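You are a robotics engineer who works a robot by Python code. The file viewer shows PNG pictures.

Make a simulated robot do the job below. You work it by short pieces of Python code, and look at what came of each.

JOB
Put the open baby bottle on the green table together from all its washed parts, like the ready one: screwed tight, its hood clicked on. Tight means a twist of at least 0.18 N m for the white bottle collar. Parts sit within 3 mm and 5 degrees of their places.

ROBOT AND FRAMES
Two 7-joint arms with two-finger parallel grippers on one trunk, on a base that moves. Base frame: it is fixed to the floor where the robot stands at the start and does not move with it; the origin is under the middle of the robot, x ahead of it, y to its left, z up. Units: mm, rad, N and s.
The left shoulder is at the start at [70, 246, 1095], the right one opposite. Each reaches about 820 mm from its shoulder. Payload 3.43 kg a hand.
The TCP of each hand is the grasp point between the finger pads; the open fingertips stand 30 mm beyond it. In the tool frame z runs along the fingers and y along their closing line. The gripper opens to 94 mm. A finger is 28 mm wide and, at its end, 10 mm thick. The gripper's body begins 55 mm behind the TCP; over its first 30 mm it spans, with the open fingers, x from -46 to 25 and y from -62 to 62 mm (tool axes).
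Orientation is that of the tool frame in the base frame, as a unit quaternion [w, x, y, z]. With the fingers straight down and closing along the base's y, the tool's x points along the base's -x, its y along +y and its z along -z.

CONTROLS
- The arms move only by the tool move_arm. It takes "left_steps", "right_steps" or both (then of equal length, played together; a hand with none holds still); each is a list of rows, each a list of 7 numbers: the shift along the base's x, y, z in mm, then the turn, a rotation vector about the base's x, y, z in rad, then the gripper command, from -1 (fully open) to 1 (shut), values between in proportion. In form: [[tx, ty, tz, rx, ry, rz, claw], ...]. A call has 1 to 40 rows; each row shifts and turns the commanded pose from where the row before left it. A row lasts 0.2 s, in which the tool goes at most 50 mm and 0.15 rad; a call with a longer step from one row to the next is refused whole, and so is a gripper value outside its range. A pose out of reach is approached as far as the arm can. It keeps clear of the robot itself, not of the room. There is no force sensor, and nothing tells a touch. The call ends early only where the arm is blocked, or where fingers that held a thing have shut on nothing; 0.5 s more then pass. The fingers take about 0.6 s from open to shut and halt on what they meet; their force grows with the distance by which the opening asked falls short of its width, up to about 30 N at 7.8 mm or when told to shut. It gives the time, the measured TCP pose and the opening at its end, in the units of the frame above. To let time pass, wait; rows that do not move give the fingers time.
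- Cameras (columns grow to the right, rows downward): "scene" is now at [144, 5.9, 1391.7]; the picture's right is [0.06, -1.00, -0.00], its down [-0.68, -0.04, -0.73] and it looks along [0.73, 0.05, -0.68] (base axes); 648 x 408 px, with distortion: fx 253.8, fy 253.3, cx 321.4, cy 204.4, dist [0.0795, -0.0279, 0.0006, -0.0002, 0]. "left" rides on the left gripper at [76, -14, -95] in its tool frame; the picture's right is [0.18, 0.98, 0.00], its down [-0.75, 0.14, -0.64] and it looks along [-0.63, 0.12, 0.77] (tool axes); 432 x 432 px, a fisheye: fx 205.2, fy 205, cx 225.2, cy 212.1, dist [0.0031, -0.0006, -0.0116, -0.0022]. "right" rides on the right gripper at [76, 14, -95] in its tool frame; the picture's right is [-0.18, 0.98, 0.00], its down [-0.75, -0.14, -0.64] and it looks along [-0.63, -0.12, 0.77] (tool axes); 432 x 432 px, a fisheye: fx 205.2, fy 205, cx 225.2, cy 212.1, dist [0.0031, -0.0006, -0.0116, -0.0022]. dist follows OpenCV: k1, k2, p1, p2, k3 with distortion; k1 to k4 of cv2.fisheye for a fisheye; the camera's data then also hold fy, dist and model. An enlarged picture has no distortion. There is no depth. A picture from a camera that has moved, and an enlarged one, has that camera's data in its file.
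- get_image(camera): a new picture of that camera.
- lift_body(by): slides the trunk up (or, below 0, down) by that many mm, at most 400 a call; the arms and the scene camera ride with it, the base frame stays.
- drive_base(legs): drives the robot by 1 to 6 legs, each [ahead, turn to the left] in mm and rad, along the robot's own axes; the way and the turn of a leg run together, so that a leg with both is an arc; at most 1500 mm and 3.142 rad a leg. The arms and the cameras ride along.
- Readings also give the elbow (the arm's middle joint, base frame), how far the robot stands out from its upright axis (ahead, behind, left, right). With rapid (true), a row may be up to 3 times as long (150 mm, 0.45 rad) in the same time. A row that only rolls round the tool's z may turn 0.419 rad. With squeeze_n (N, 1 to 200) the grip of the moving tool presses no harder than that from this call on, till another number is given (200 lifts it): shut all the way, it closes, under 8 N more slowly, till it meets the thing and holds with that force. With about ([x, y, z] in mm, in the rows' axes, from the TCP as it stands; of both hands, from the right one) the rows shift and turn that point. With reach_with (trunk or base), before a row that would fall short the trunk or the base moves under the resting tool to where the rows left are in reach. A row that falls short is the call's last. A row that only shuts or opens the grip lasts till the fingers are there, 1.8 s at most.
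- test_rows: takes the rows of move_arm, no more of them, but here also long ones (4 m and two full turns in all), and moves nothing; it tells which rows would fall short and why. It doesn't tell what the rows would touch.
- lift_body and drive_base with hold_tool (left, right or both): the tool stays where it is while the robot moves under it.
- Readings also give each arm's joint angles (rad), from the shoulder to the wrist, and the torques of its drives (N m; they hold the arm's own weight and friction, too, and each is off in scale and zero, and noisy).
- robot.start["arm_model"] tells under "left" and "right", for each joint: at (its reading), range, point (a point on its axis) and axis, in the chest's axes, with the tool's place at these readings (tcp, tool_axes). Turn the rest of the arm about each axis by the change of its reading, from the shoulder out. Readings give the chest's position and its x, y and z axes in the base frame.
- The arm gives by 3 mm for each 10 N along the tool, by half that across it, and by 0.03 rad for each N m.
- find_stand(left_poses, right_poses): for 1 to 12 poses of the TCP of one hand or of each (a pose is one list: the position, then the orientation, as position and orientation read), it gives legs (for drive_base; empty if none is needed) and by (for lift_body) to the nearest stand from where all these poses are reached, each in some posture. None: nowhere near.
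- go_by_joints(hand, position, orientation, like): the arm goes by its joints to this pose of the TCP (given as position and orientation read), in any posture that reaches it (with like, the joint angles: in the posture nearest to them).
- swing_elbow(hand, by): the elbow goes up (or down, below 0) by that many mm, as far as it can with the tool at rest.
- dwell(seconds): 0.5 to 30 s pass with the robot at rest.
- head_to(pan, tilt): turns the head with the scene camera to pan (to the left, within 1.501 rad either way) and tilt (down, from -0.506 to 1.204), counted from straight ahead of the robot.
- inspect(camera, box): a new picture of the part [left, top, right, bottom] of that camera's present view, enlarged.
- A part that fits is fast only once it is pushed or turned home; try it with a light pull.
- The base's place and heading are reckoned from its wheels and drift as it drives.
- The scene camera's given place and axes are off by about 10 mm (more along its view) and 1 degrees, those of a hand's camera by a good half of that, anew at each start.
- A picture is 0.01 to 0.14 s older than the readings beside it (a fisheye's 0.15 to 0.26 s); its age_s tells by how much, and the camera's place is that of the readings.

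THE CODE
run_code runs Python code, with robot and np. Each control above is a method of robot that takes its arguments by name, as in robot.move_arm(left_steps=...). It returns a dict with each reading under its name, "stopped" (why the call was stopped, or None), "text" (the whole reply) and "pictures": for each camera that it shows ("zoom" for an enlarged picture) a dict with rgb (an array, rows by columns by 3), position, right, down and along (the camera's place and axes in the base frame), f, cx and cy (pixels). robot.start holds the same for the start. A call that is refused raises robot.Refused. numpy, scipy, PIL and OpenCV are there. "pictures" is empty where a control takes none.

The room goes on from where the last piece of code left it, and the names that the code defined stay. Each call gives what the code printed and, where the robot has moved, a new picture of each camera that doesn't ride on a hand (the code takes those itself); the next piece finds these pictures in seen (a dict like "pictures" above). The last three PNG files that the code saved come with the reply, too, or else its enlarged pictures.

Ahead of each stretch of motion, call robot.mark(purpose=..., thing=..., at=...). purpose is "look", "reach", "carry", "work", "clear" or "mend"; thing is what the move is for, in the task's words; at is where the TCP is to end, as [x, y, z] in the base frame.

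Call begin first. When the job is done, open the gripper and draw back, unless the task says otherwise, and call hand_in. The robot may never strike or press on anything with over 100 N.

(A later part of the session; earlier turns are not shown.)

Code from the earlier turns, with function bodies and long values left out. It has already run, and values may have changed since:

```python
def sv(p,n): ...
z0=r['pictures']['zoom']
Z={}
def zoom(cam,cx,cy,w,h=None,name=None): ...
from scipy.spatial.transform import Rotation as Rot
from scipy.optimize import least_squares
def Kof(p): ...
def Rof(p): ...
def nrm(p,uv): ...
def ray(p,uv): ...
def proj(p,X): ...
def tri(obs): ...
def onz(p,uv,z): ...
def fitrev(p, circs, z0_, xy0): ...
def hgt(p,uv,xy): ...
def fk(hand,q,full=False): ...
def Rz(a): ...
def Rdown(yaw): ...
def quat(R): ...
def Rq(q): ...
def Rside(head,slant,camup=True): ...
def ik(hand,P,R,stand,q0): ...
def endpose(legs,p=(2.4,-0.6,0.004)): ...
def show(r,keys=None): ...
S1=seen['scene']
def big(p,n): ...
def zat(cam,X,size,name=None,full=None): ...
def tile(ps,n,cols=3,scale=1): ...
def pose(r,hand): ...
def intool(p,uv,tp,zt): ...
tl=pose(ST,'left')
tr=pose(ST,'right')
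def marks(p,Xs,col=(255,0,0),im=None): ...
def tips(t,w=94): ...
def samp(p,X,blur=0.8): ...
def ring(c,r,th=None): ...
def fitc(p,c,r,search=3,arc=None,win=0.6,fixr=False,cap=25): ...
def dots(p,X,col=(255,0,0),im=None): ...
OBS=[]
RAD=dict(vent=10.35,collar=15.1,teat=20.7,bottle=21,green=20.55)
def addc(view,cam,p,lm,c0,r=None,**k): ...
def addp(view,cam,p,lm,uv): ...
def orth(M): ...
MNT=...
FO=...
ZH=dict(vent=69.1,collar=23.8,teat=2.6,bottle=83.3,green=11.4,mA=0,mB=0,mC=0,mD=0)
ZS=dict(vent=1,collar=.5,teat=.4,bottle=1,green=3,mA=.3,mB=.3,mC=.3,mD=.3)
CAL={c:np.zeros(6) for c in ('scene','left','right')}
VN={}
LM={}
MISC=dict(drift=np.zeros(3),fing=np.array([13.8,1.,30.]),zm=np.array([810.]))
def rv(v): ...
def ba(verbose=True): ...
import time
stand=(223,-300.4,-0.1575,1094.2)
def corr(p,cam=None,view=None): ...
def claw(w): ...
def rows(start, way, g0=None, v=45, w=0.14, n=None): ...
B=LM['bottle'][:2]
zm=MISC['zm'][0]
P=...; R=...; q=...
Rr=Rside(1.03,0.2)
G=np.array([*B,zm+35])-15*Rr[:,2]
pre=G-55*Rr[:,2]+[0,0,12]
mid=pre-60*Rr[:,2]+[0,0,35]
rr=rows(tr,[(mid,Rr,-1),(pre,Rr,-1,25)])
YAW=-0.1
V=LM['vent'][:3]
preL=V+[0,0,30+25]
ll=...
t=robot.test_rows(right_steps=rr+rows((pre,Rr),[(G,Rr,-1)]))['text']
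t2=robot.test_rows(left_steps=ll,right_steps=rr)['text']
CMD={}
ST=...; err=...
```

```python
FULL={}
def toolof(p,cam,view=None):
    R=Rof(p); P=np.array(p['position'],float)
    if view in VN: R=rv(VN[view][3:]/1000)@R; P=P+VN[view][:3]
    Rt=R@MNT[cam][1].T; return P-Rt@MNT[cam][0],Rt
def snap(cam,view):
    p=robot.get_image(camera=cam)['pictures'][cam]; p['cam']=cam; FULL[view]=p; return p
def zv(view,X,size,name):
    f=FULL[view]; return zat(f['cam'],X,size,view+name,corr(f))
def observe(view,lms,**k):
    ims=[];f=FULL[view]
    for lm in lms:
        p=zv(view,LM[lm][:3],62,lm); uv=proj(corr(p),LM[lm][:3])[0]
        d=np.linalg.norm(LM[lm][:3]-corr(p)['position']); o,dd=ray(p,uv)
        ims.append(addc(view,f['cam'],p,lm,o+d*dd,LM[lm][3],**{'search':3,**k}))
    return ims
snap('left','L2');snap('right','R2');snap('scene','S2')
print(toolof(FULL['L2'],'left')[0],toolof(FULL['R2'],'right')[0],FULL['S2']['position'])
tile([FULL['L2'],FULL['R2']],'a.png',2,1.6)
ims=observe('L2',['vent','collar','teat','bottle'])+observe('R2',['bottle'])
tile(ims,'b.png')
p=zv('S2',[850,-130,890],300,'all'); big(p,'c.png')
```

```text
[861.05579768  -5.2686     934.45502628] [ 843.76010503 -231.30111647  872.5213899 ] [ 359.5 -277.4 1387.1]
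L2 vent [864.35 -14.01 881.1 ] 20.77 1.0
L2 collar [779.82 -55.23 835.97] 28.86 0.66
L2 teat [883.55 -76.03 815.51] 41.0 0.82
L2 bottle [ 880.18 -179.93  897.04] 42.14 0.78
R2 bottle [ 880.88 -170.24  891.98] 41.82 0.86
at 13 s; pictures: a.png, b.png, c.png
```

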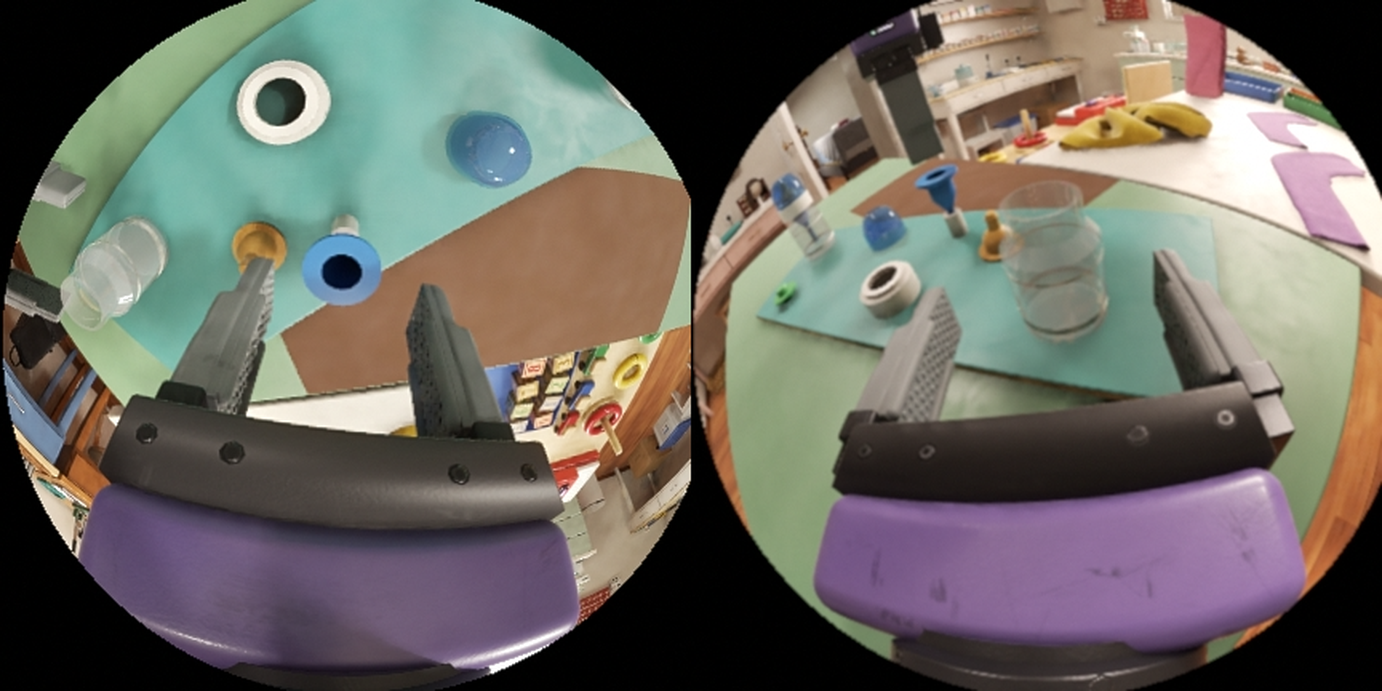

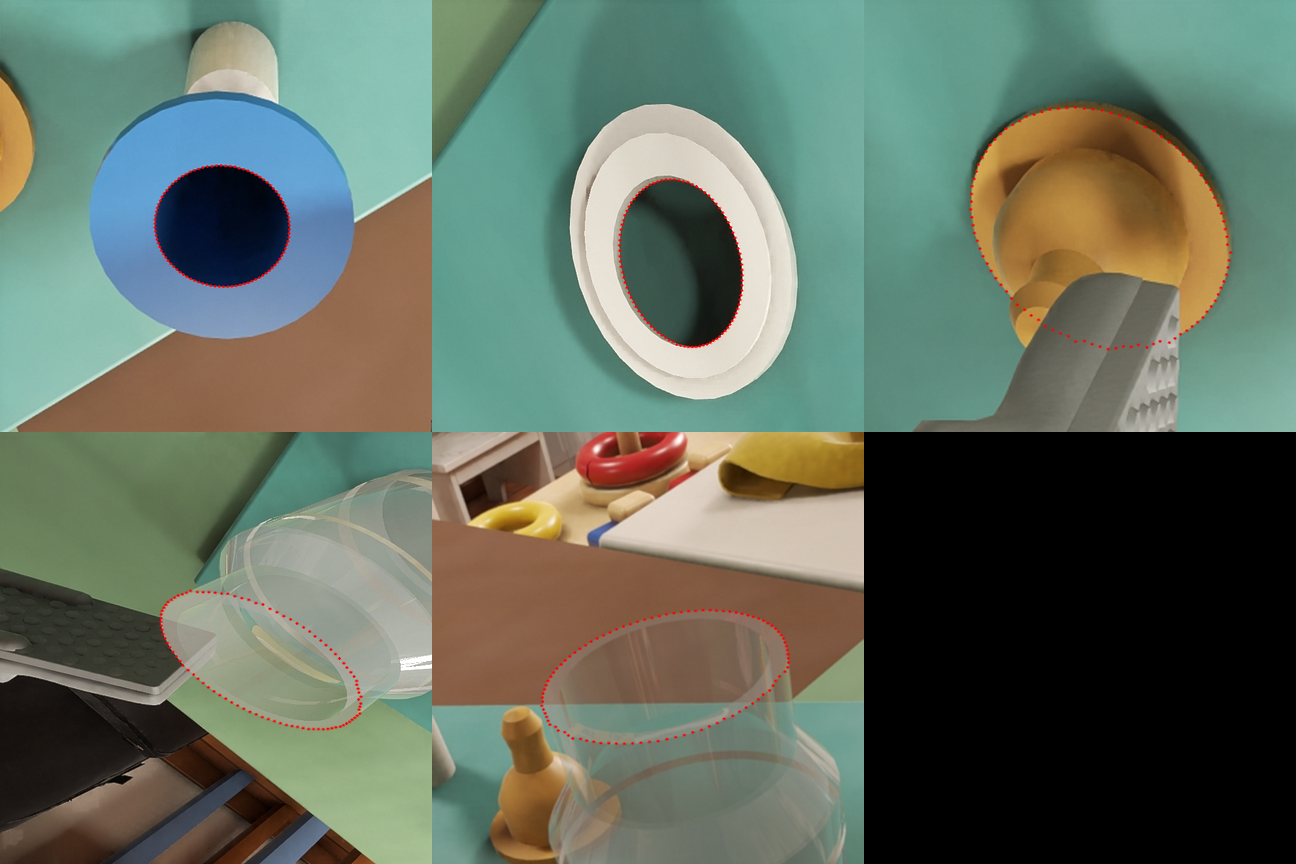

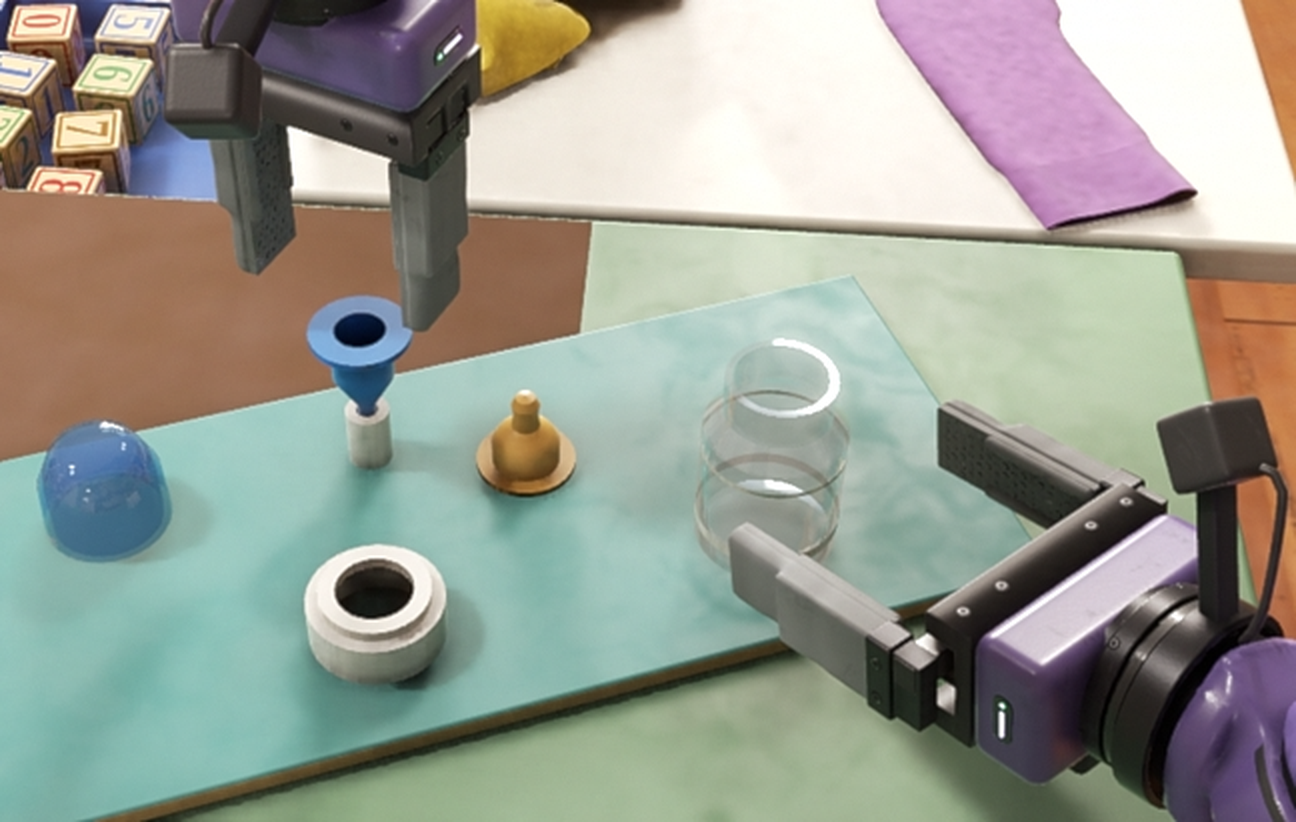

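```python
def guess(p,X):
    uv=proj(corr(p),X)[0]; d=np.linalg.norm(X-corr(p)['position']); o,dd=ray(p,uv); return o+d*dd
p=Z['L2collar']; im=addc('L2','left',p,'collar',guess(p,LM['collar'][:3]),21.4,search=2,cap=10,win=.3)
p1=Z['L1collar']; c,r1,_,q=fitc(p1,[782.15,-56.57,833.8],21.5,search=.25,win=.4); print(c,r1,q)
o=OBS.pop(); OBS.append(o[:5]+(o[5]*15.065/r1,))
ims=[im]+observe('R2',['vent','collar'])
t2=toolof(FULL['L2'],'left')
p=zv('R2',t2[0]+[0,0,-30],90,'lf'); ims.append(marks(corr(p),tips(t2,64.1)))
tile(ims,'a.png',2,1.3); ba()
```

```text
L2 collar [779.76 -55.8  835.97] 43.04 0.8
[782.14595537 -56.56794258 833.8       ] 21.46177275282138 0.9375
R2 vent [864.48  -7.13 876.3 ] 20.4 0.88
R2 collar [780.28 -48.97 831.68] 29.75 0.98
  fres S0 L0 -1 1 [-0.02  1.87  0.28]
scene [  3.56   3.95   5.45   6.3  -15.01 -21.93] +- [1.1 1.  0.6 1.6 1.8 1.3]
left [ 5.68 -1.79  1.24  3.63  7.46 -3.78] +- [0.3 0.4 0.5 1.9 1.6 1.3]
right [ 0.78  0.08 -3.55 -0.31 -1.66 -1.3 ] +- [0.3 0.4 0.5 2.  1.5 1.4]
vent [863.27  -7.28 878.39  10.35] +- [0.4 0.3 0.5 0.1]
collar [778.68 -49.67 833.5   15.04] +- [0.4 0.3 0.5 0.1]
teat [882.64 -68.97 812.56  20.48] +- [0.5 0.4 0.6 0.1]
bottle [ 879.99 -172.36  894.52   20.94] +- [0.4 0.3 0.4 0.1]
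green [632.27 104.96 821.51  20.38] +- [0.5 0.6 0.7 0.1]
mA [549.18 146.22 809.65   1.  ] +- [0.8 0.9 0.6 1. ]
mB [694.52 265.57 809.72   1.  ] +- [1.1 0.9 0.7 1. ]
mC [1047.94 -163.58  809.74    1.  ] +- [1.8 1.1 0.7 1. ]
mD [ 903.22 -282.28  809.7     1.  ] +- [0.9 0.7 0.7 1. ]
drift [-3.99 -0.77 -1.09] +- [0.8 1.6 2.1]
fing [13.66  0.88 29.89] +- [0.1 0.2 0.3]
zm [809.75] +- [0.6]
cost 22.8 n 167
at 13 s; pictures: a.png
```

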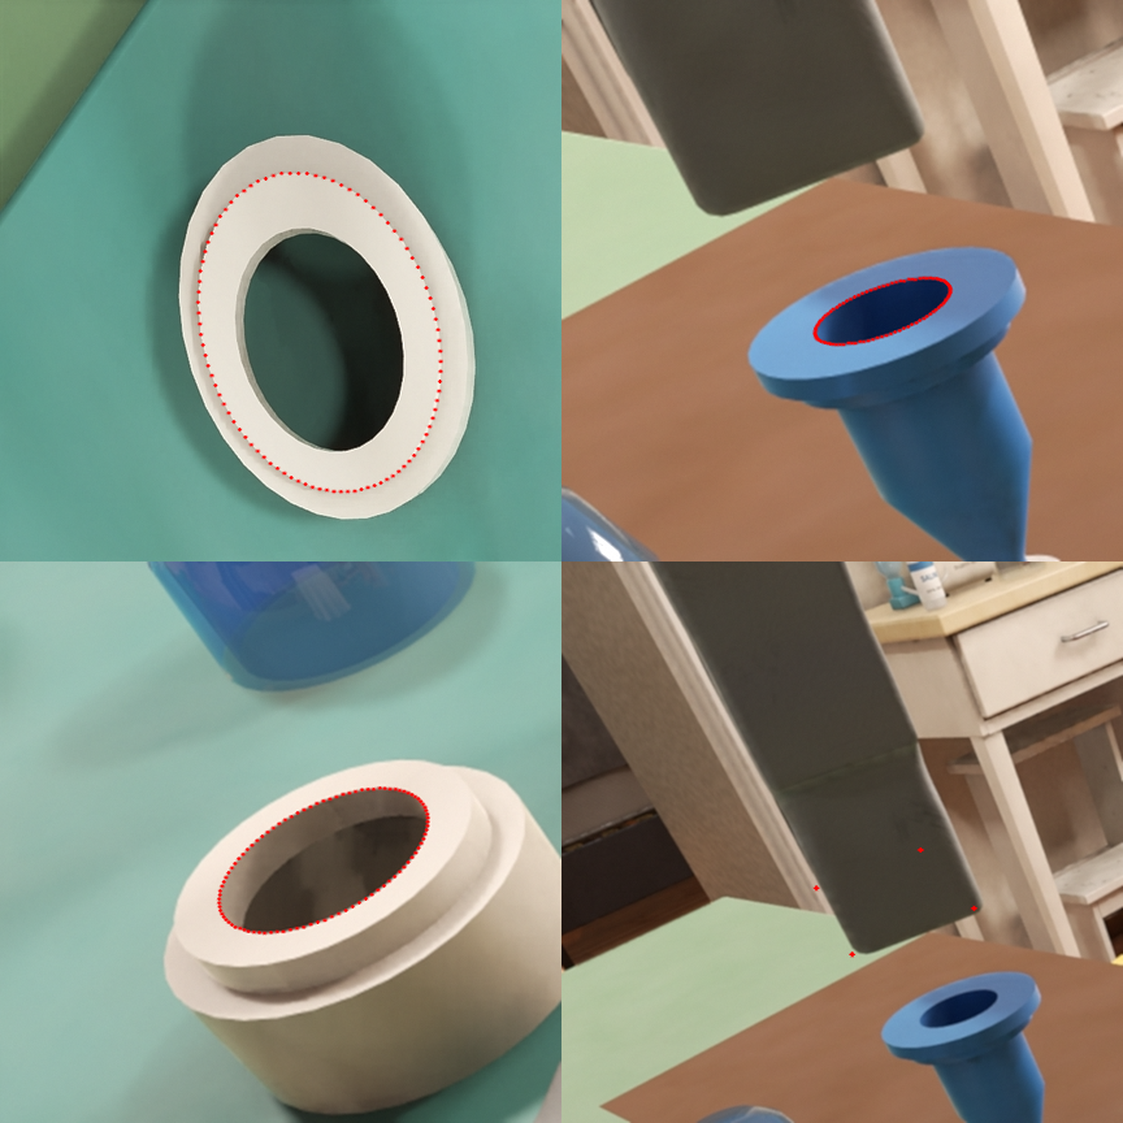

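```python
zm=MISC['zm'][0]; B=LM['bottle'][:2]; V=LM['vent'][:3]
tL=toolof(FULL['L2'],'left','L2'); tR=toolof(FULL['R2'],'right','R2'); print(tL[0],tR[0])
G=np.array([*B,zm+35])-15*Rr[:,2]; gL=V+[0,0,30-5.5]
ll=rows(tL,[(gL+[0,0,10],Rdown(YAW),claw(55))],n=2)+rows((gL+[0,0,10],Rdown(YAW)),[(gL,Rdown(YAW),claw(55))],n=2)
rr=rows(tR,[(G,Rr,claw(80))],n=4)
robot.mark(purpose='reach',thing='blue vent tube (left hand) and open baby bottle (right hand)',at=gL.round().tolist())
r=robot.move_arm(left_steps=ll,right_steps=rr); ST=r
CMD['left']=(gL,Rdown(YAW)); CMD['right']=(G,Rr); err(r); print(r['stopped'])
NV=[2]
def look():
    NV[0]+=1; n=NV[0]; time.sleep(0.5)
    for c in ('left','right','scene'): snap(c,c[0].upper()+str(n))
    for h in CMD:
        P,R=toolof(FULL[h[0].upper()+str(n)],h); print(n,h,'cam-tool',P.round(2),'err',(P-CMD[h][0]).round(2),Rot.from_matrix(R@CMD[h][1].T).as_rotvec().round(4))
    return 'L%d'%n,'R%d'%n,'S%d'%n
l,rg,s=look()
tile(observe(l,['vent'])+[zv(rg,V,90,'v'),zv(s,V,110,'v')]+observe(rg,['bottle'])+[FULL[rg],zv(s,G,200,'b')],'a.png')
```

```text
[861.41671267  -5.22198004 934.31977803] [ 843.33769656 -231.19831771  872.59337101]
left pos [863.3  -8.5 900.4] err [ 0.  -1.2 -2.5] [-0.0021 -0.0019 -0.    ] w 55.0
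right pos [ 871.8 -183.7  850.1] err [-0.6  1.3  2.4] [ 0.0011 -0.001  -0.0035] w 80.0
None
3 left cam-tool [863.71  -8.2  901.43] err [ 0.44 -0.92 -1.45] [-0.0019 -0.0019 -0.001 ]
3 right cam-tool [ 873.12 -185.38  849.74] err [ 0.7  -0.42  2.01] [ 0.0023 -0.0018 -0.0009]
L3 vent [865.98 -13.02 880.8 ] 20.84 1.0
R3 bottle [ 882.6  -169.99  891.97] 42.13 0.83
at 15 s; pictures: scene, a.png
```

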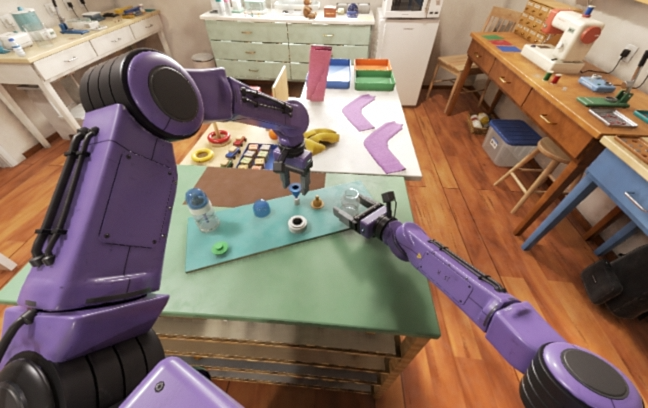

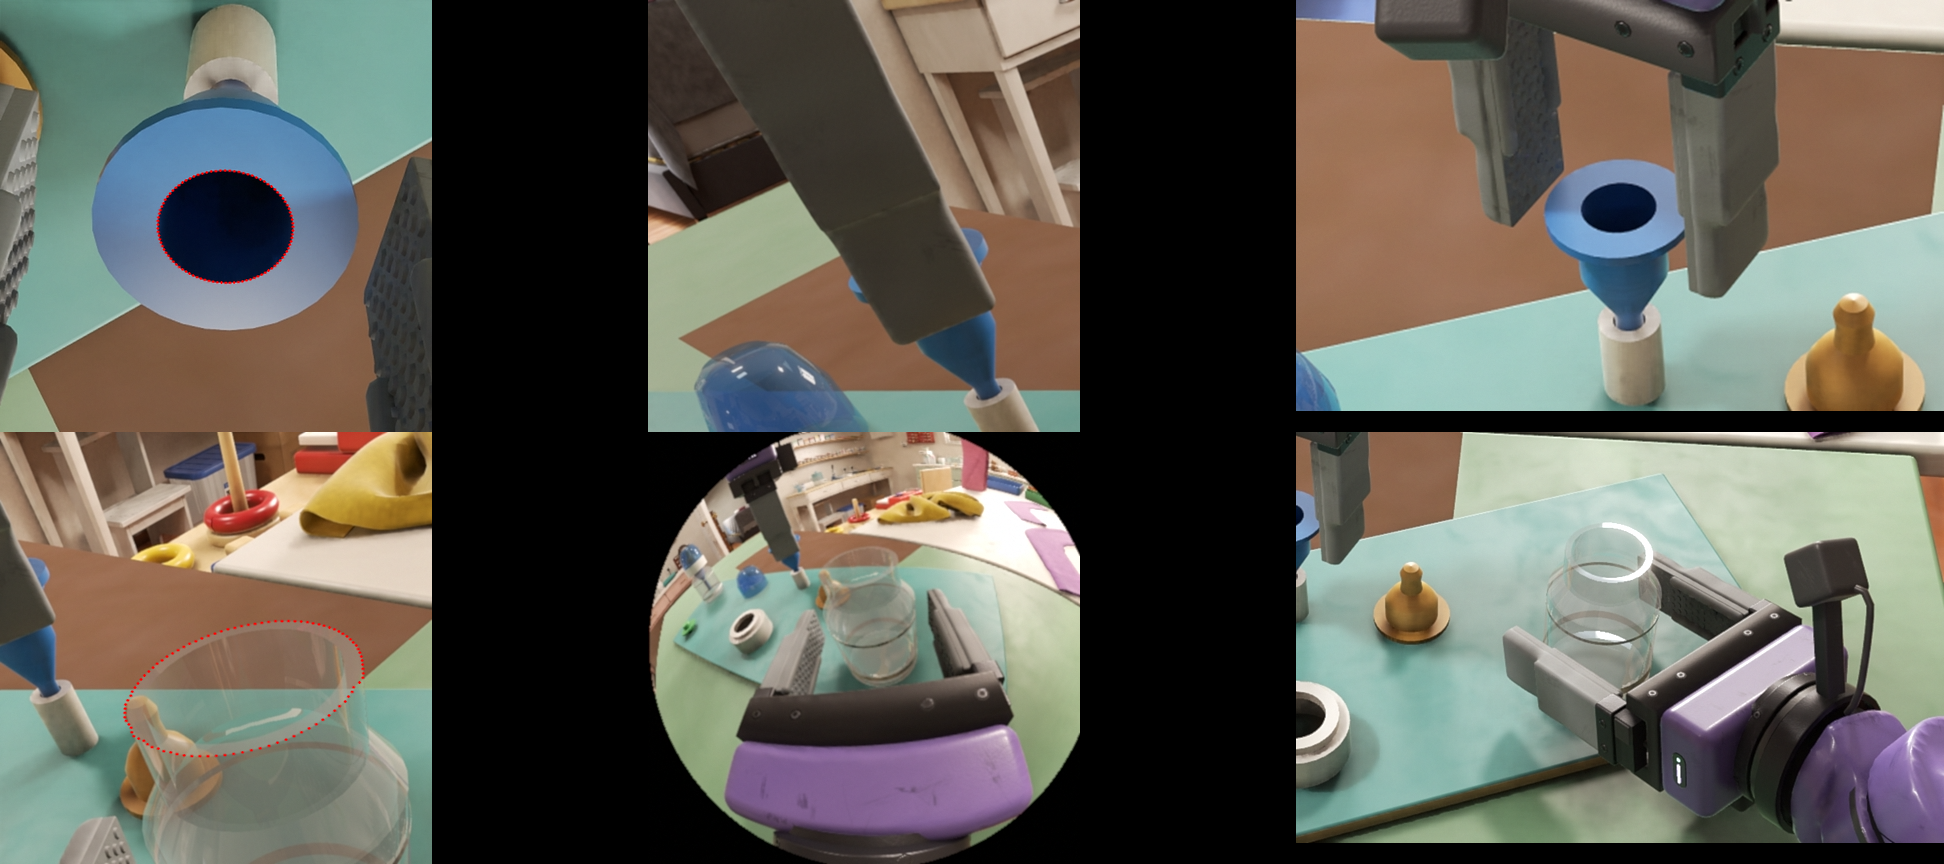

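```python
ims=observe(rg,['collar'])+observe(l,['bottle']); ba(); tile(ims,'a.png')
def rel(view,X):
    t=toolof(FULL[view],FULL[view]['cam'],view); return (t[1].T@(np.array(X)-t[0])).round(2)
print(rel(l,LM['vent'][:3]),rel(rg,[*LM['bottle'][:2],zm+35]),VN[l].round(2),VN[rg].round(2))
```

```text
R3 collar [781.86 -47.63 830.87] 29.9 0.95
L3 bottle [ 881.55 -178.94  897.49] 42.28 0.57
  res L1 mA [ 0.04 -0.58 -1.17]
  fres S0 L0 -1 1 [0.05 1.93 0.31]
scene [  3.88   4.35   5.44   7.38 -15.43 -21.97] +- [1.1 1.  0.6 1.6 1.8 1.3]
left [ 5.53 -2.08  1.39  1.41  8.18 -3.21] +- [0.3 0.3 0.5 1.8 1.4 1.2]
right [ 0.75  0.13 -3.35 -0.15 -1.61 -0.85] +- [0.3 0.4 0.5 1.8 1.4 1.3]
vent [864.24  -6.88 878.14  10.38] +- [0.4 0.3 0.4 0. ]
collar [779.57 -49.32 833.1   15.04] +- [0.3 0.3 0.4 0. ]
teat [883.76 -68.62 812.21  20.52] +- [0.4 0.3 0.5 0.1]
bottle [ 880.88 -172.21  894.29   21.01] +- [0.3 0.3 0.4 0. ]
green [633.02 105.51 820.93  20.41] +- [0.4 0.5 0.6 0.1]
mA [549.81 146.8  809.25   1.  ] +- [0.8 0.8 0.6 1. ]
mB [695.45 266.35 809.33   1.  ] +- [1.1 0.9 0.6 1. ]
mC [1049.43 -163.33  809.35    1.  ] +- [1.7 1.  0.6 1. ]
mD [ 904.3  -282.21  809.32    1.  ] +- [0.9 0.7 0.6 1. ]
drift [-4.15 -0.25 -1.45] +- [0.8 1.6 2.1]
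fing [13.65  0.8  29.81] +- [0.1 0.2 0.3]
zm [809.36] +- [0.5]
cost 35.4 n 183
[-0.53  1.78 23.03] [-1.73  1.1  16.36] [-0.17 -0.3  -0.23 -0.2   0.42 -0.36] [-1.12  0.21 -0.09  0.29  0.74  1.03]
at 15 s; pictures: a.png
```

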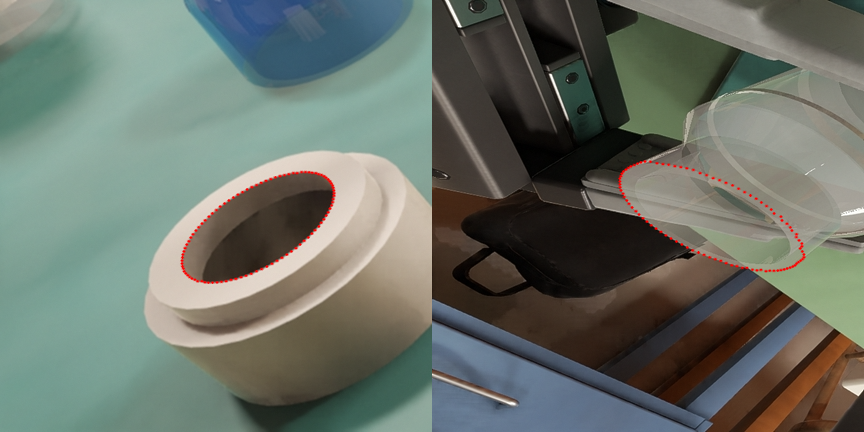

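```python
dl=Rdown(YAW)@[-.5,1.8,-1.3]; dr=Rr@[-1,1.0,0]
robot.mark(purpose='reach',thing='blue vent tube (left hand) and open baby bottle (right hand)',at=(gL+dl).round().tolist())
r=robot.move_arm(left_steps=[[*dl,0,0,0,claw(49)],[0]*6+[1]],right_steps=[[*dr,0,0,0,claw(68)],[0]*6+[1]],squeeze_n=12); ST=r; err(r); print(r['stopped'])
l,rg,s=look()
def meas(view,X,r,size=62,**k):
    # horizontal circle of known radius seen in one view -> 3D centre
    p=corr(zv(view,X,size,'m')); X=np.array(X,float)
    c,rr,E,q=fitc(p,X,r,**{'search':3,**k}); c2=p['position']+(c-p['position'])*r/rr
    print(view,'on plane',c.round(2),'D',round(2*rr,2),'by size',c2.round(2),'q',round(q,2), 'tool',(rel(view,c),rel(view,c2)) if view[0]!='S' else '')
    return c,c2,dots(p,E)
m=[meas(l,LM['vent'][:3],10.38),meas(s,LM['vent'][:3],10.38),meas(rg,LM['bottle'][:3],21.0),meas(s,LM['bottle'][:3],21.0)]
tile([x[2] for x in m],'a.png',2)
```

```text
left pos [864.3  -5.1 902.9] err [1.  2.2 0. ] [-0.002   0.0001 -0.    ] w 37.9
right pos [ 873.7 -184.5  847.3] err [ 1.3  0.5 -0.4] [ 0.0034 -0.0044 -0.0001] w 55.5
None
4 left cam-tool [863.59  -7.74 902.73] err [ 0.32 -0.47 -0.15] [-0.0035 -0.0007  0.0003]
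4 right cam-tool [ 873.91 -186.13  847.34] err [ 1.49 -1.16 -0.39] [ 0.0026 -0.0046  0.0001]
L4 on plane [863.24  -8.01 878.14] D 20.33 by size [864.87  -8.   875.7 ] q 0.65 tool (array([ 0.35, -0.22, 24.59]), array([-1.27, -0.04, 27.04]))
S4 on plane [863.42  -6.85 878.14] D 20.04 by size [881.57   3.06 860.01] q 0.6 tool 
R4 on plane [ 881.65 -173.26  894.29] D 41.97 by size [ 881.67 -173.19  894.26] q 0.84 tool (array([48.98,  0.13,  5.61]), array([48.96,  0.12,  5.68]))
S4 on plane [ 880.8  -172.39  894.29] D 42.04 by size [ 880.27 -172.5   894.78] q 0.9 tool
at 17 s; pictures: scene, a.png
```

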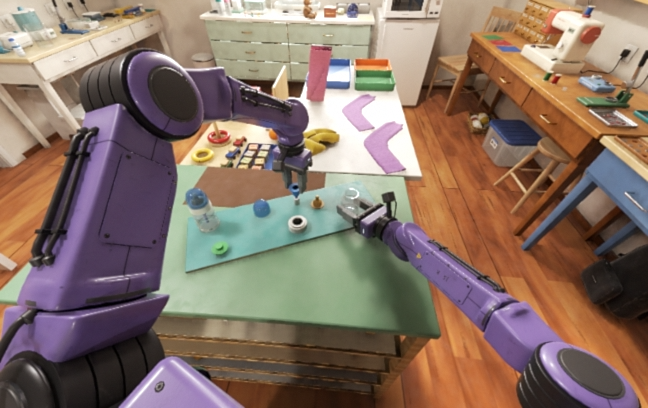

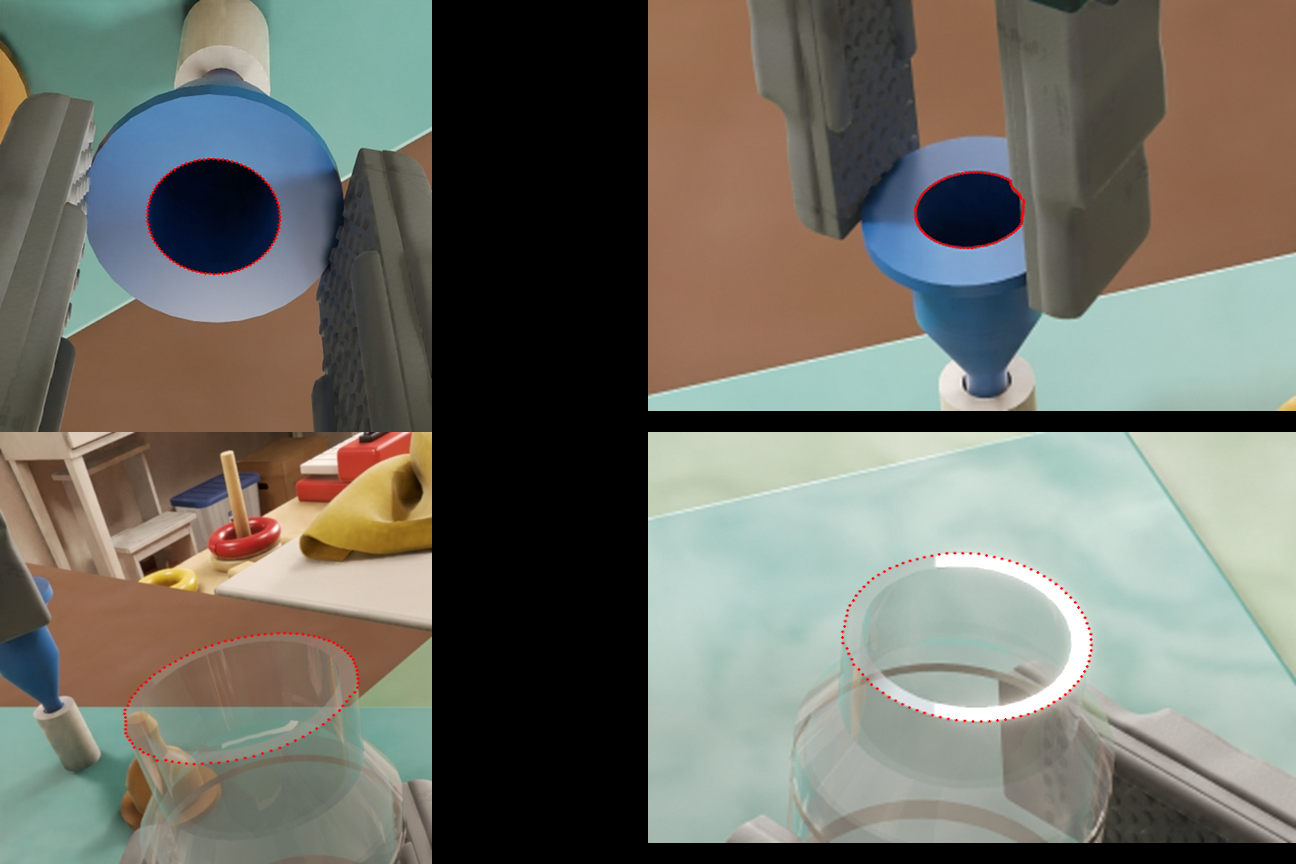

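```python
def fit3(sets,c0):
    # sets: (pic, edge 3D points, radius, axial offset); fit centre and tilt
    def res(v):
        n=np.array([v[3],v[4],1]);n/=np.linalg.norm(n);out=[]
        for p,E,r,h in sets:
            c=v[:3]+h*n;o=p['position'];d=E-o;X=o+d*(((c-o)@n)/(d@n))[:,None]; out+=list(np.linalg.norm(X-c,axis=1)-r)
        return out
    s=least_squares(res,[*c0,0,0],loss='cauchy',f_scale=.08,x_scale=[1,1,1,.05,.05]); return s.x[:3].round(2),np.degrees(s.x[3:]).round(1),round(float(np.mean(np.abs(s.fun)<.12)),2)
for nm in ('L2vent','L3vent','L4m'):
    p=corr(Z[nm]); c,rr,E,q=fitc(p,LM['vent'][:3],10.38,win=1.0); print(nm,fit3([(p,E,10.38,0)],c))
tile([zv(rg,LM['vent'][:3]-[0,0,30],90,'v'),zv(s,LM['vent'][:3]-[0,0,30],90,'v')],'a.png',2,1.3)
```

```text
L2vent (array([862.99,  -7.32, 878.48]), array([-0.1, -0. ]), 1.0)
L3vent (array([864.34,  -6.5 , 878.62]), array([0. , 0.1]), 1.0)
L4m (array([866.16,  -7.99, 873.68]), array([-3.2,  0.7]), 1.0)
at 17 s; pictures: a.png
```

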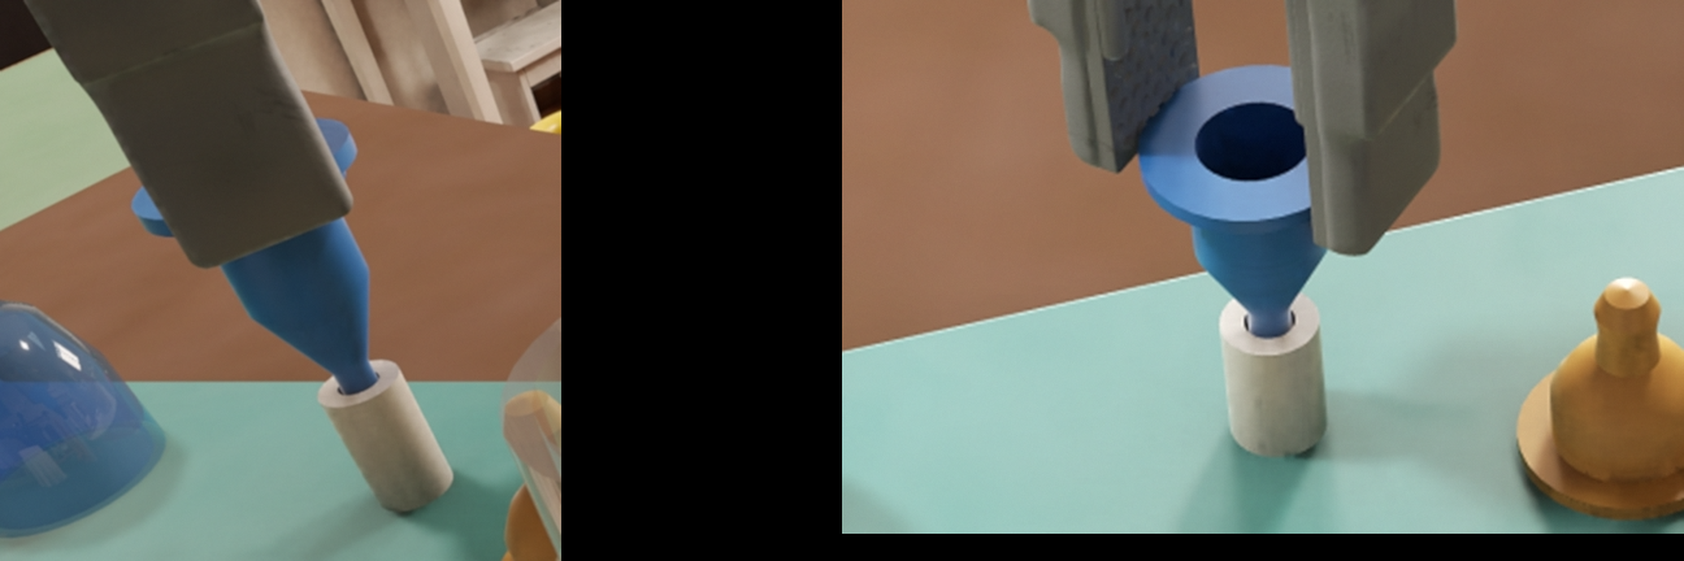

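```python
def cur(h):
    return toolof(robot.get_image(camera=h)['pictures'][h],h)
def goL(way,**k):
    st=cur('left'); ll=rows(st,way); r=robot.move_arm(left_steps=ll,**k); CMD['left']=(np.array(way[-1][0],float),way[-1][1]); print('rows',len(ll),'stopped',r['stopped'],'chest',r['chest position'],'q',r['left_joint angles']); err(r); return r
RD=Rdown(YAW); BT=np.array([881.0,-172.6,894.3]); P=cur('left')[0]
top=BT+[0,0,3+24.6]
robot.mark(purpose='carry',thing='blue vent tube',at=(top+[0,0,2]).round().tolist())
r=goL([(P+[0,0,36],RD,1,18),(P+[3,-20,78],RD,1),(top+[-6,60,86],RD,1),(top+[-1,12,86],RD,1),(top+[0,0,76],RD,1),(top+[0,0,14],RD,1,21)])
l,rg,s=look()
X=toolof(FULL[l],'left')[0]-[0,0,24.6]
m=[meas(l,X,10.3),meas(s,X,10.3),meas(rg,BT,21.0),meas(s,BT,21.0),meas(l,BT,21.0,arc=[(1.9,4.3)],fixr=True)]
tile([x[2] for x in m]+[FULL[rg]],'a.png',3)
```

```text
rows 12 stopped None chest [225.1, -300.3, 1095.0] q [2.215, 0.113, 0.213, 1.126, 0.105, -1.321, 0.585]
left pos [ 881.7 -170.1  935.4] err [ 0.7  2.5 -0.5] [ 0.0002  0.004  -0.002 ] w 37.9
right pos [ 873.9 -184.5  847.3] err [ 1.5  0.5 -0.4] [ 0.0015 -0.0037  0.0018] w 55.5
5 left cam-tool [ 882.2  -171.81  934.71] err [ 1.2   0.79 -1.19] [-0.0007  0.0025 -0.0014]
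5 right cam-tool [ 874.18 -186.12  847.36] err [ 1.75 -1.16 -0.37] [ 0.0025 -0.0054  0.0002]
L5 on plane [ 881.85 -171.95  910.11] D 20.36 by size [ 882.75 -171.94  908.75] q 0.67 tool (array([ 0.28, -0.15, 24.6 ]), array([-0.62, -0.05, 25.96]))
S5 on plane [ 880.93 -170.28  910.11] D 20.35 by size [ 887.34 -168.92  904.31] q 0.77 tool 
R5 on plane [ 881.87 -173.22  894.3 ] D 42.02 by size [ 881.85 -173.26  894.32] q 0.66 tool (array([48.96,  0.11,  5.64]), array([48.98,  0.12,  5.59]))
S5 on plane [ 881.01 -172.19  894.3 ] D 42.0 by size [ 880.96 -172.2   894.35] q 0.51 tool 
L5 on plane [ 881.56 -173.63  894.3 ] D 42.0 by size [ 881.56 -173.63  894.3 ] q 0.73 tool (array([ 0.36, -1.83, 40.41]), array([ 0.36, -1.83, 40.41]))
at 20 s; pictures: scene, a.png
```

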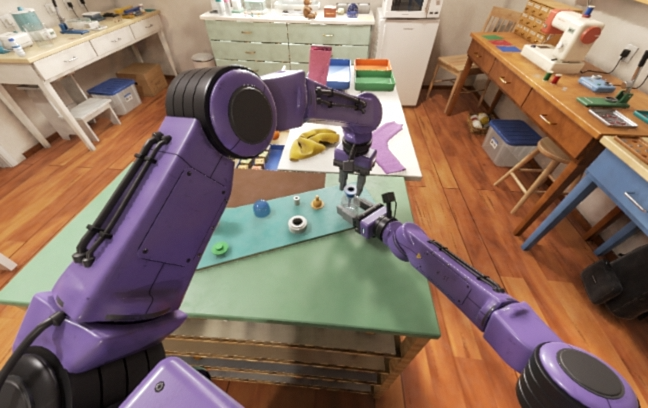

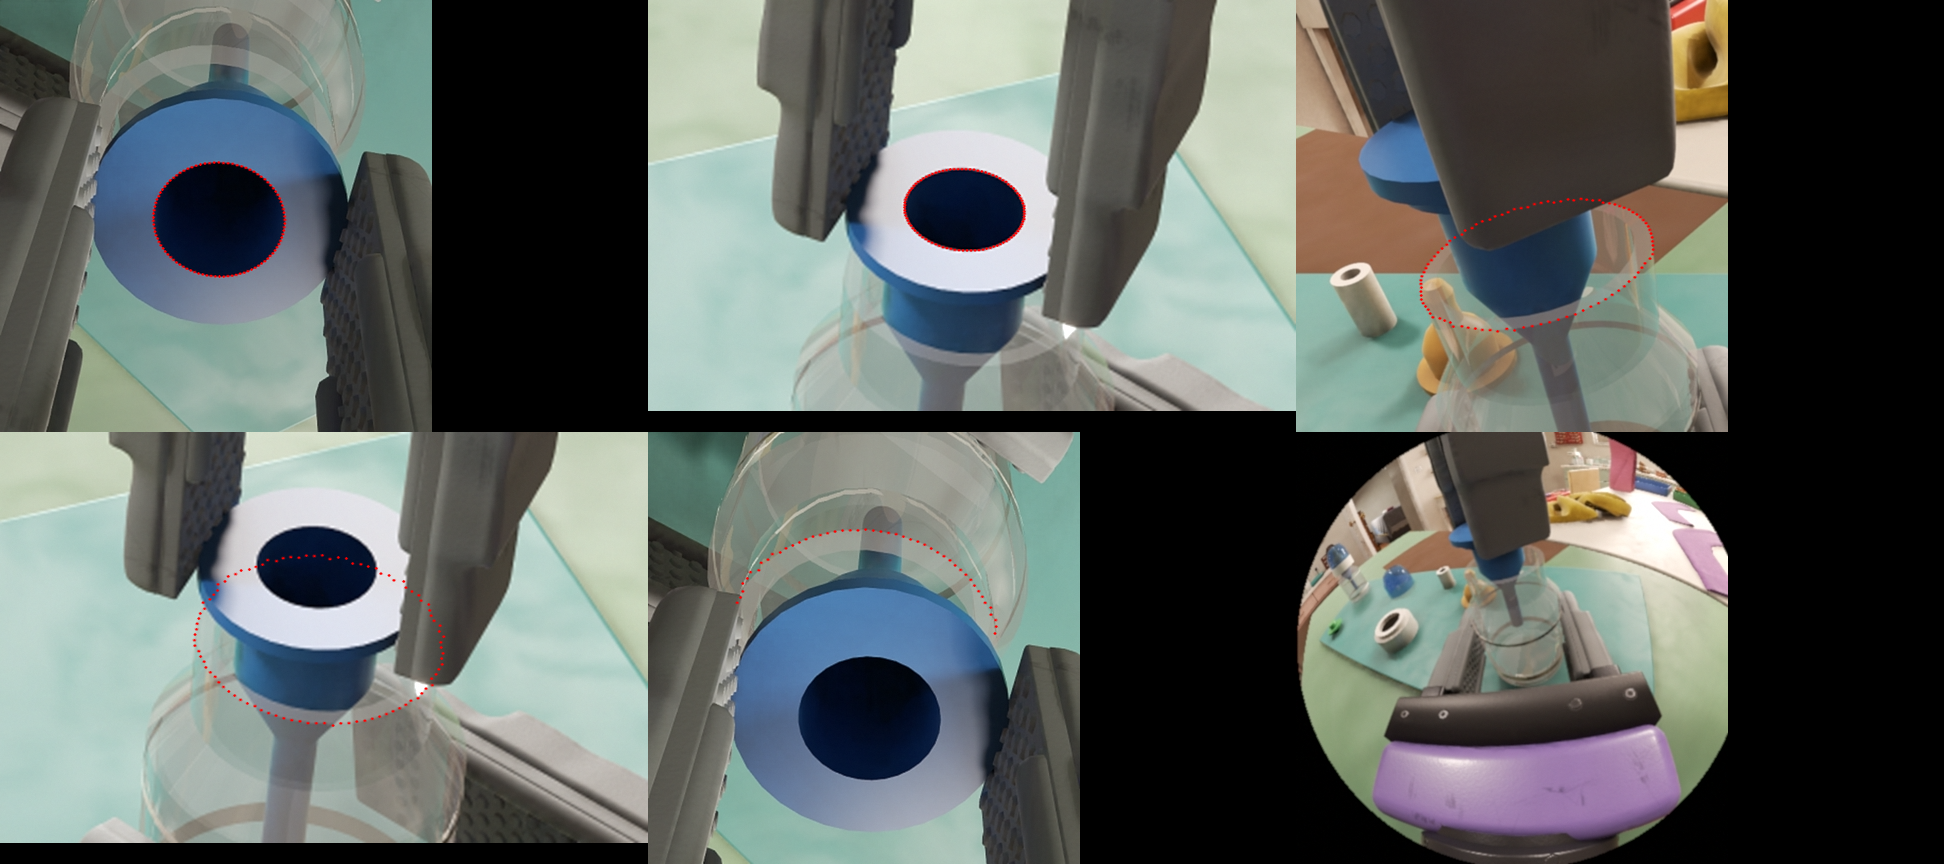

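```python
r=robot.move_arm(left_steps=[[-.1,-1.75,-4,0,0,0,1],[0,0,-4,0,0,0,1],[0,0,-2.5,0,0,0,1]]); err(r)
l,rg,s=look()
X=toolof(FULL[l],'left')[0]-[0,0,24.6]
m=[meas(l,X,10.3),meas(s,X,10.3),meas(rg,BT,21.0,search=1.5,fixr=True)]
tile([x[2] for x in m],'a.png',3)
```

```text
left pos [ 880.7 -172.   926. ] err [-0.3  0.6 -9.9] [ 0.0002  0.004  -0.002 ] w 37.9
right pos [ 873.9 -184.4  847.3] err [ 1.5  0.6 -0.4] [ 0.0034 -0.0044 -0.0001] w 55.5
6 left cam-tool [ 881.08 -171.45  925.8 ] err [  0.08   1.15 -10.1 ] [ 0.0018  0.0027 -0.0011]
6 right cam-tool [ 874.16 -186.14  847.34] err [ 1.74 -1.18 -0.39] [ 0.0024 -0.0051  0.    ]
L6 on plane [ 880.71 -171.52  901.2 ] D 20.37 by size [ 881.6  -171.51  899.86] q 0.75 tool (array([ 0.28, -0.14, 24.6 ]), array([-0.6 , -0.04, 25.94]))
S6 on plane [ 880.49 -171.9   901.2 ] D 20.33 by size [ 887.32 -170.47  894.9 ] q 0.58 tool 
R6 on plane [ 881.82 -173.49  894.3 ] D 42.0 by size [ 881.82 -173.49  894.3 ] q 0.34 tool (array([48.94,  0.2 ,  5.4 ]), array([48.94,  0.2 ,  5.4 ]))
at 21 s; pictures: scene, a.png
```

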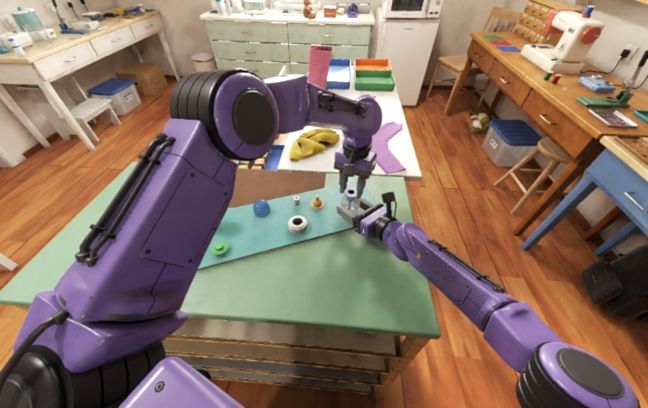

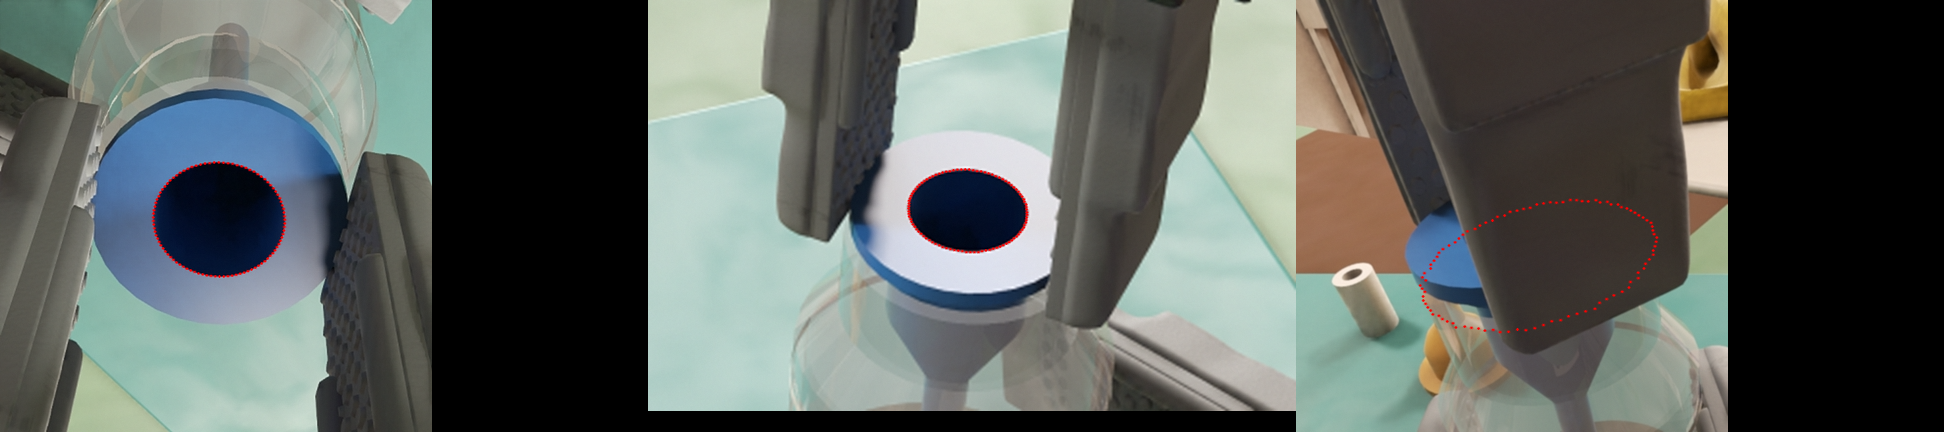

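```python
r=robot.move_arm(left_steps=[[.3,-.2,-1.7,0,0,0,1],[0,0,0,0,0,0,claw(50)]]); err(r)
l,rg,s=look()
X=BT+[0,0,3]
m=[meas(l,X,10.38),meas(s,X,10.38),meas(rg,BT,21.0,search=0.5,fixr=True)]
p=corr(Z[l+'m']); c,rr,E,q=fitc(p,m[0][0],10.38,win=1.0); print(fit3([(p,E,10.38,0)],c))
tile([x[2] for x in m],'a.png',3)
```

```text
left pos [ 881.5 -172.1  924.2] err [  0.5   0.5 -11.7] [ 0.0002  0.004  -0.002 ] w 50.1
right pos [ 873.9 -184.4  847.3] err [ 1.5  0.6 -0.4] [ 0.0034 -0.0044 -0.0001] w 55.5
7 left cam-tool [ 880.47 -172.92  923.74] err [ -0.53  -0.32 -12.16] [-0.0008  0.0007 -0.0014]
7 right cam-tool [ 874.15 -186.13  847.35] err [ 1.73 -1.17 -0.38] [ 0.0025 -0.0051  0.0001]
L7 on plane [ 879.5  -172.64  897.3 ] D 20.54 by size [ 880.33 -172.63  896.01] q 1.0 tool (array([ 0.98,  0.2 , 26.44]), array([ 0.15,  0.3 , 27.73]))
S7 on plane [ 880.81 -172.56  897.3 ] D 20.62 by size [ 884.45 -171.8   893.92] q 1.0 tool 
R7 on plane [ 881.97 -172.67  894.3 ] D 42.0 by size [ 881.97 -172.67  894.3 ] q 0.43 tool (array([49.08, -0.09,  6.16]), array([49.08, -0.09,  6.16]))
(array([ 880.61, -172.62,  895.57]), array([-0.7,  0.3]), 1.0)
at 22 s; pictures: scene, a.png
```

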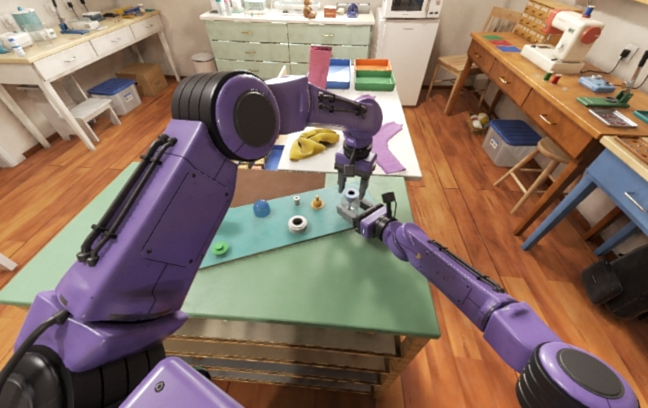

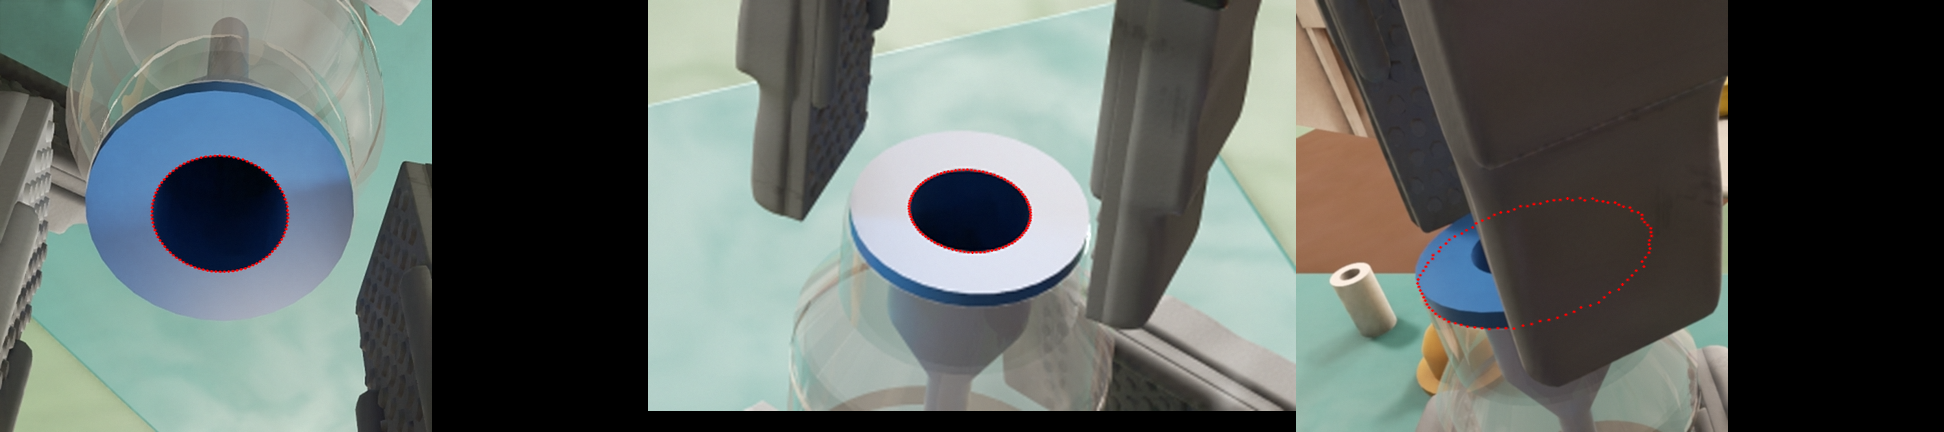

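```python
GR=LM['green'][:3].copy(); RG=Rdown(0.75); st=cur('left'); P=st[0]
print('ready bottle',onz(corr(S1,'scene','S1'),(208,224),zm))
way=[(P+[0,0,22],RD,claw(50),25),(P+[-25,25,38],Rdown(YAW+.05),claw(50)),(GR+[12,-22,100],RG,claw(40)),(GR+[0,0,9.2+30+18],RG,claw(36),25)]
t=robot.test_rows(left_steps=rows(st,way+[(GR+[0,0,31],RG,0)]))['text']; print(t)
if t=='every row is in reach':
    robot.mark(purpose='reach',thing='green vent insert',at=(GR+[0,0,31]).round().tolist())
    r=goL(way); l,rg,s=look()
    ims=observe(l,['green'])
    m=[meas(rg,BT+[0,0,3],10.38),meas(s,BT+[0,0,3],10.38)]
    tile(ims+[FULL[l],zv(rg,GR,60,'g')]+[x[2] for x in m],'a.png',3)
```

```text
ready bottle [695.79031372 195.9430347  809.74661364]
every row is in reach
rows 12 stopped None chest [225.1, -300.5, 1095.2] q [2.857, 0.396, -0.593, 2.154, -0.131, -0.634, 0.634]
left pos [635.9 105.7 877.1] err [ 2.9  0.2 -1. ] [-0.0033  0.003  -0.0009] w 37.8
right pos [ 873.8 -184.8  847.3] err [ 1.4  0.2 -0.4] [ 0.0028 -0.0029  0.0029] w 55.5
8 left cam-tool [635.23 103.85 876.83] err [ 2.21 -1.67 -1.3 ] [-0.0009  0.0024 -0.0033]
8 right cam-tool [ 873.99 -186.5   847.33] err [ 1.57 -1.54 -0.4 ] [ 0.0037 -0.005   0.0008]
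L8 green [638.55 101.9  823.46] 40.7 0.98
R8 on plane [ 881.53 -173.97  897.3 ] D 20.7 by size [ 881.63 -173.71  897.17] q 0.98 tool (array([51.86,  0.14,  4.7 ]), array([51.78,  0.1 ,  5.  ]))
S8 on plane [ 880.64 -172.97  897.3 ] D 20.71 by size [ 881.78 -172.73  896.24] q 1.0 tool
at 25 s; pictures: scene, a.png
```

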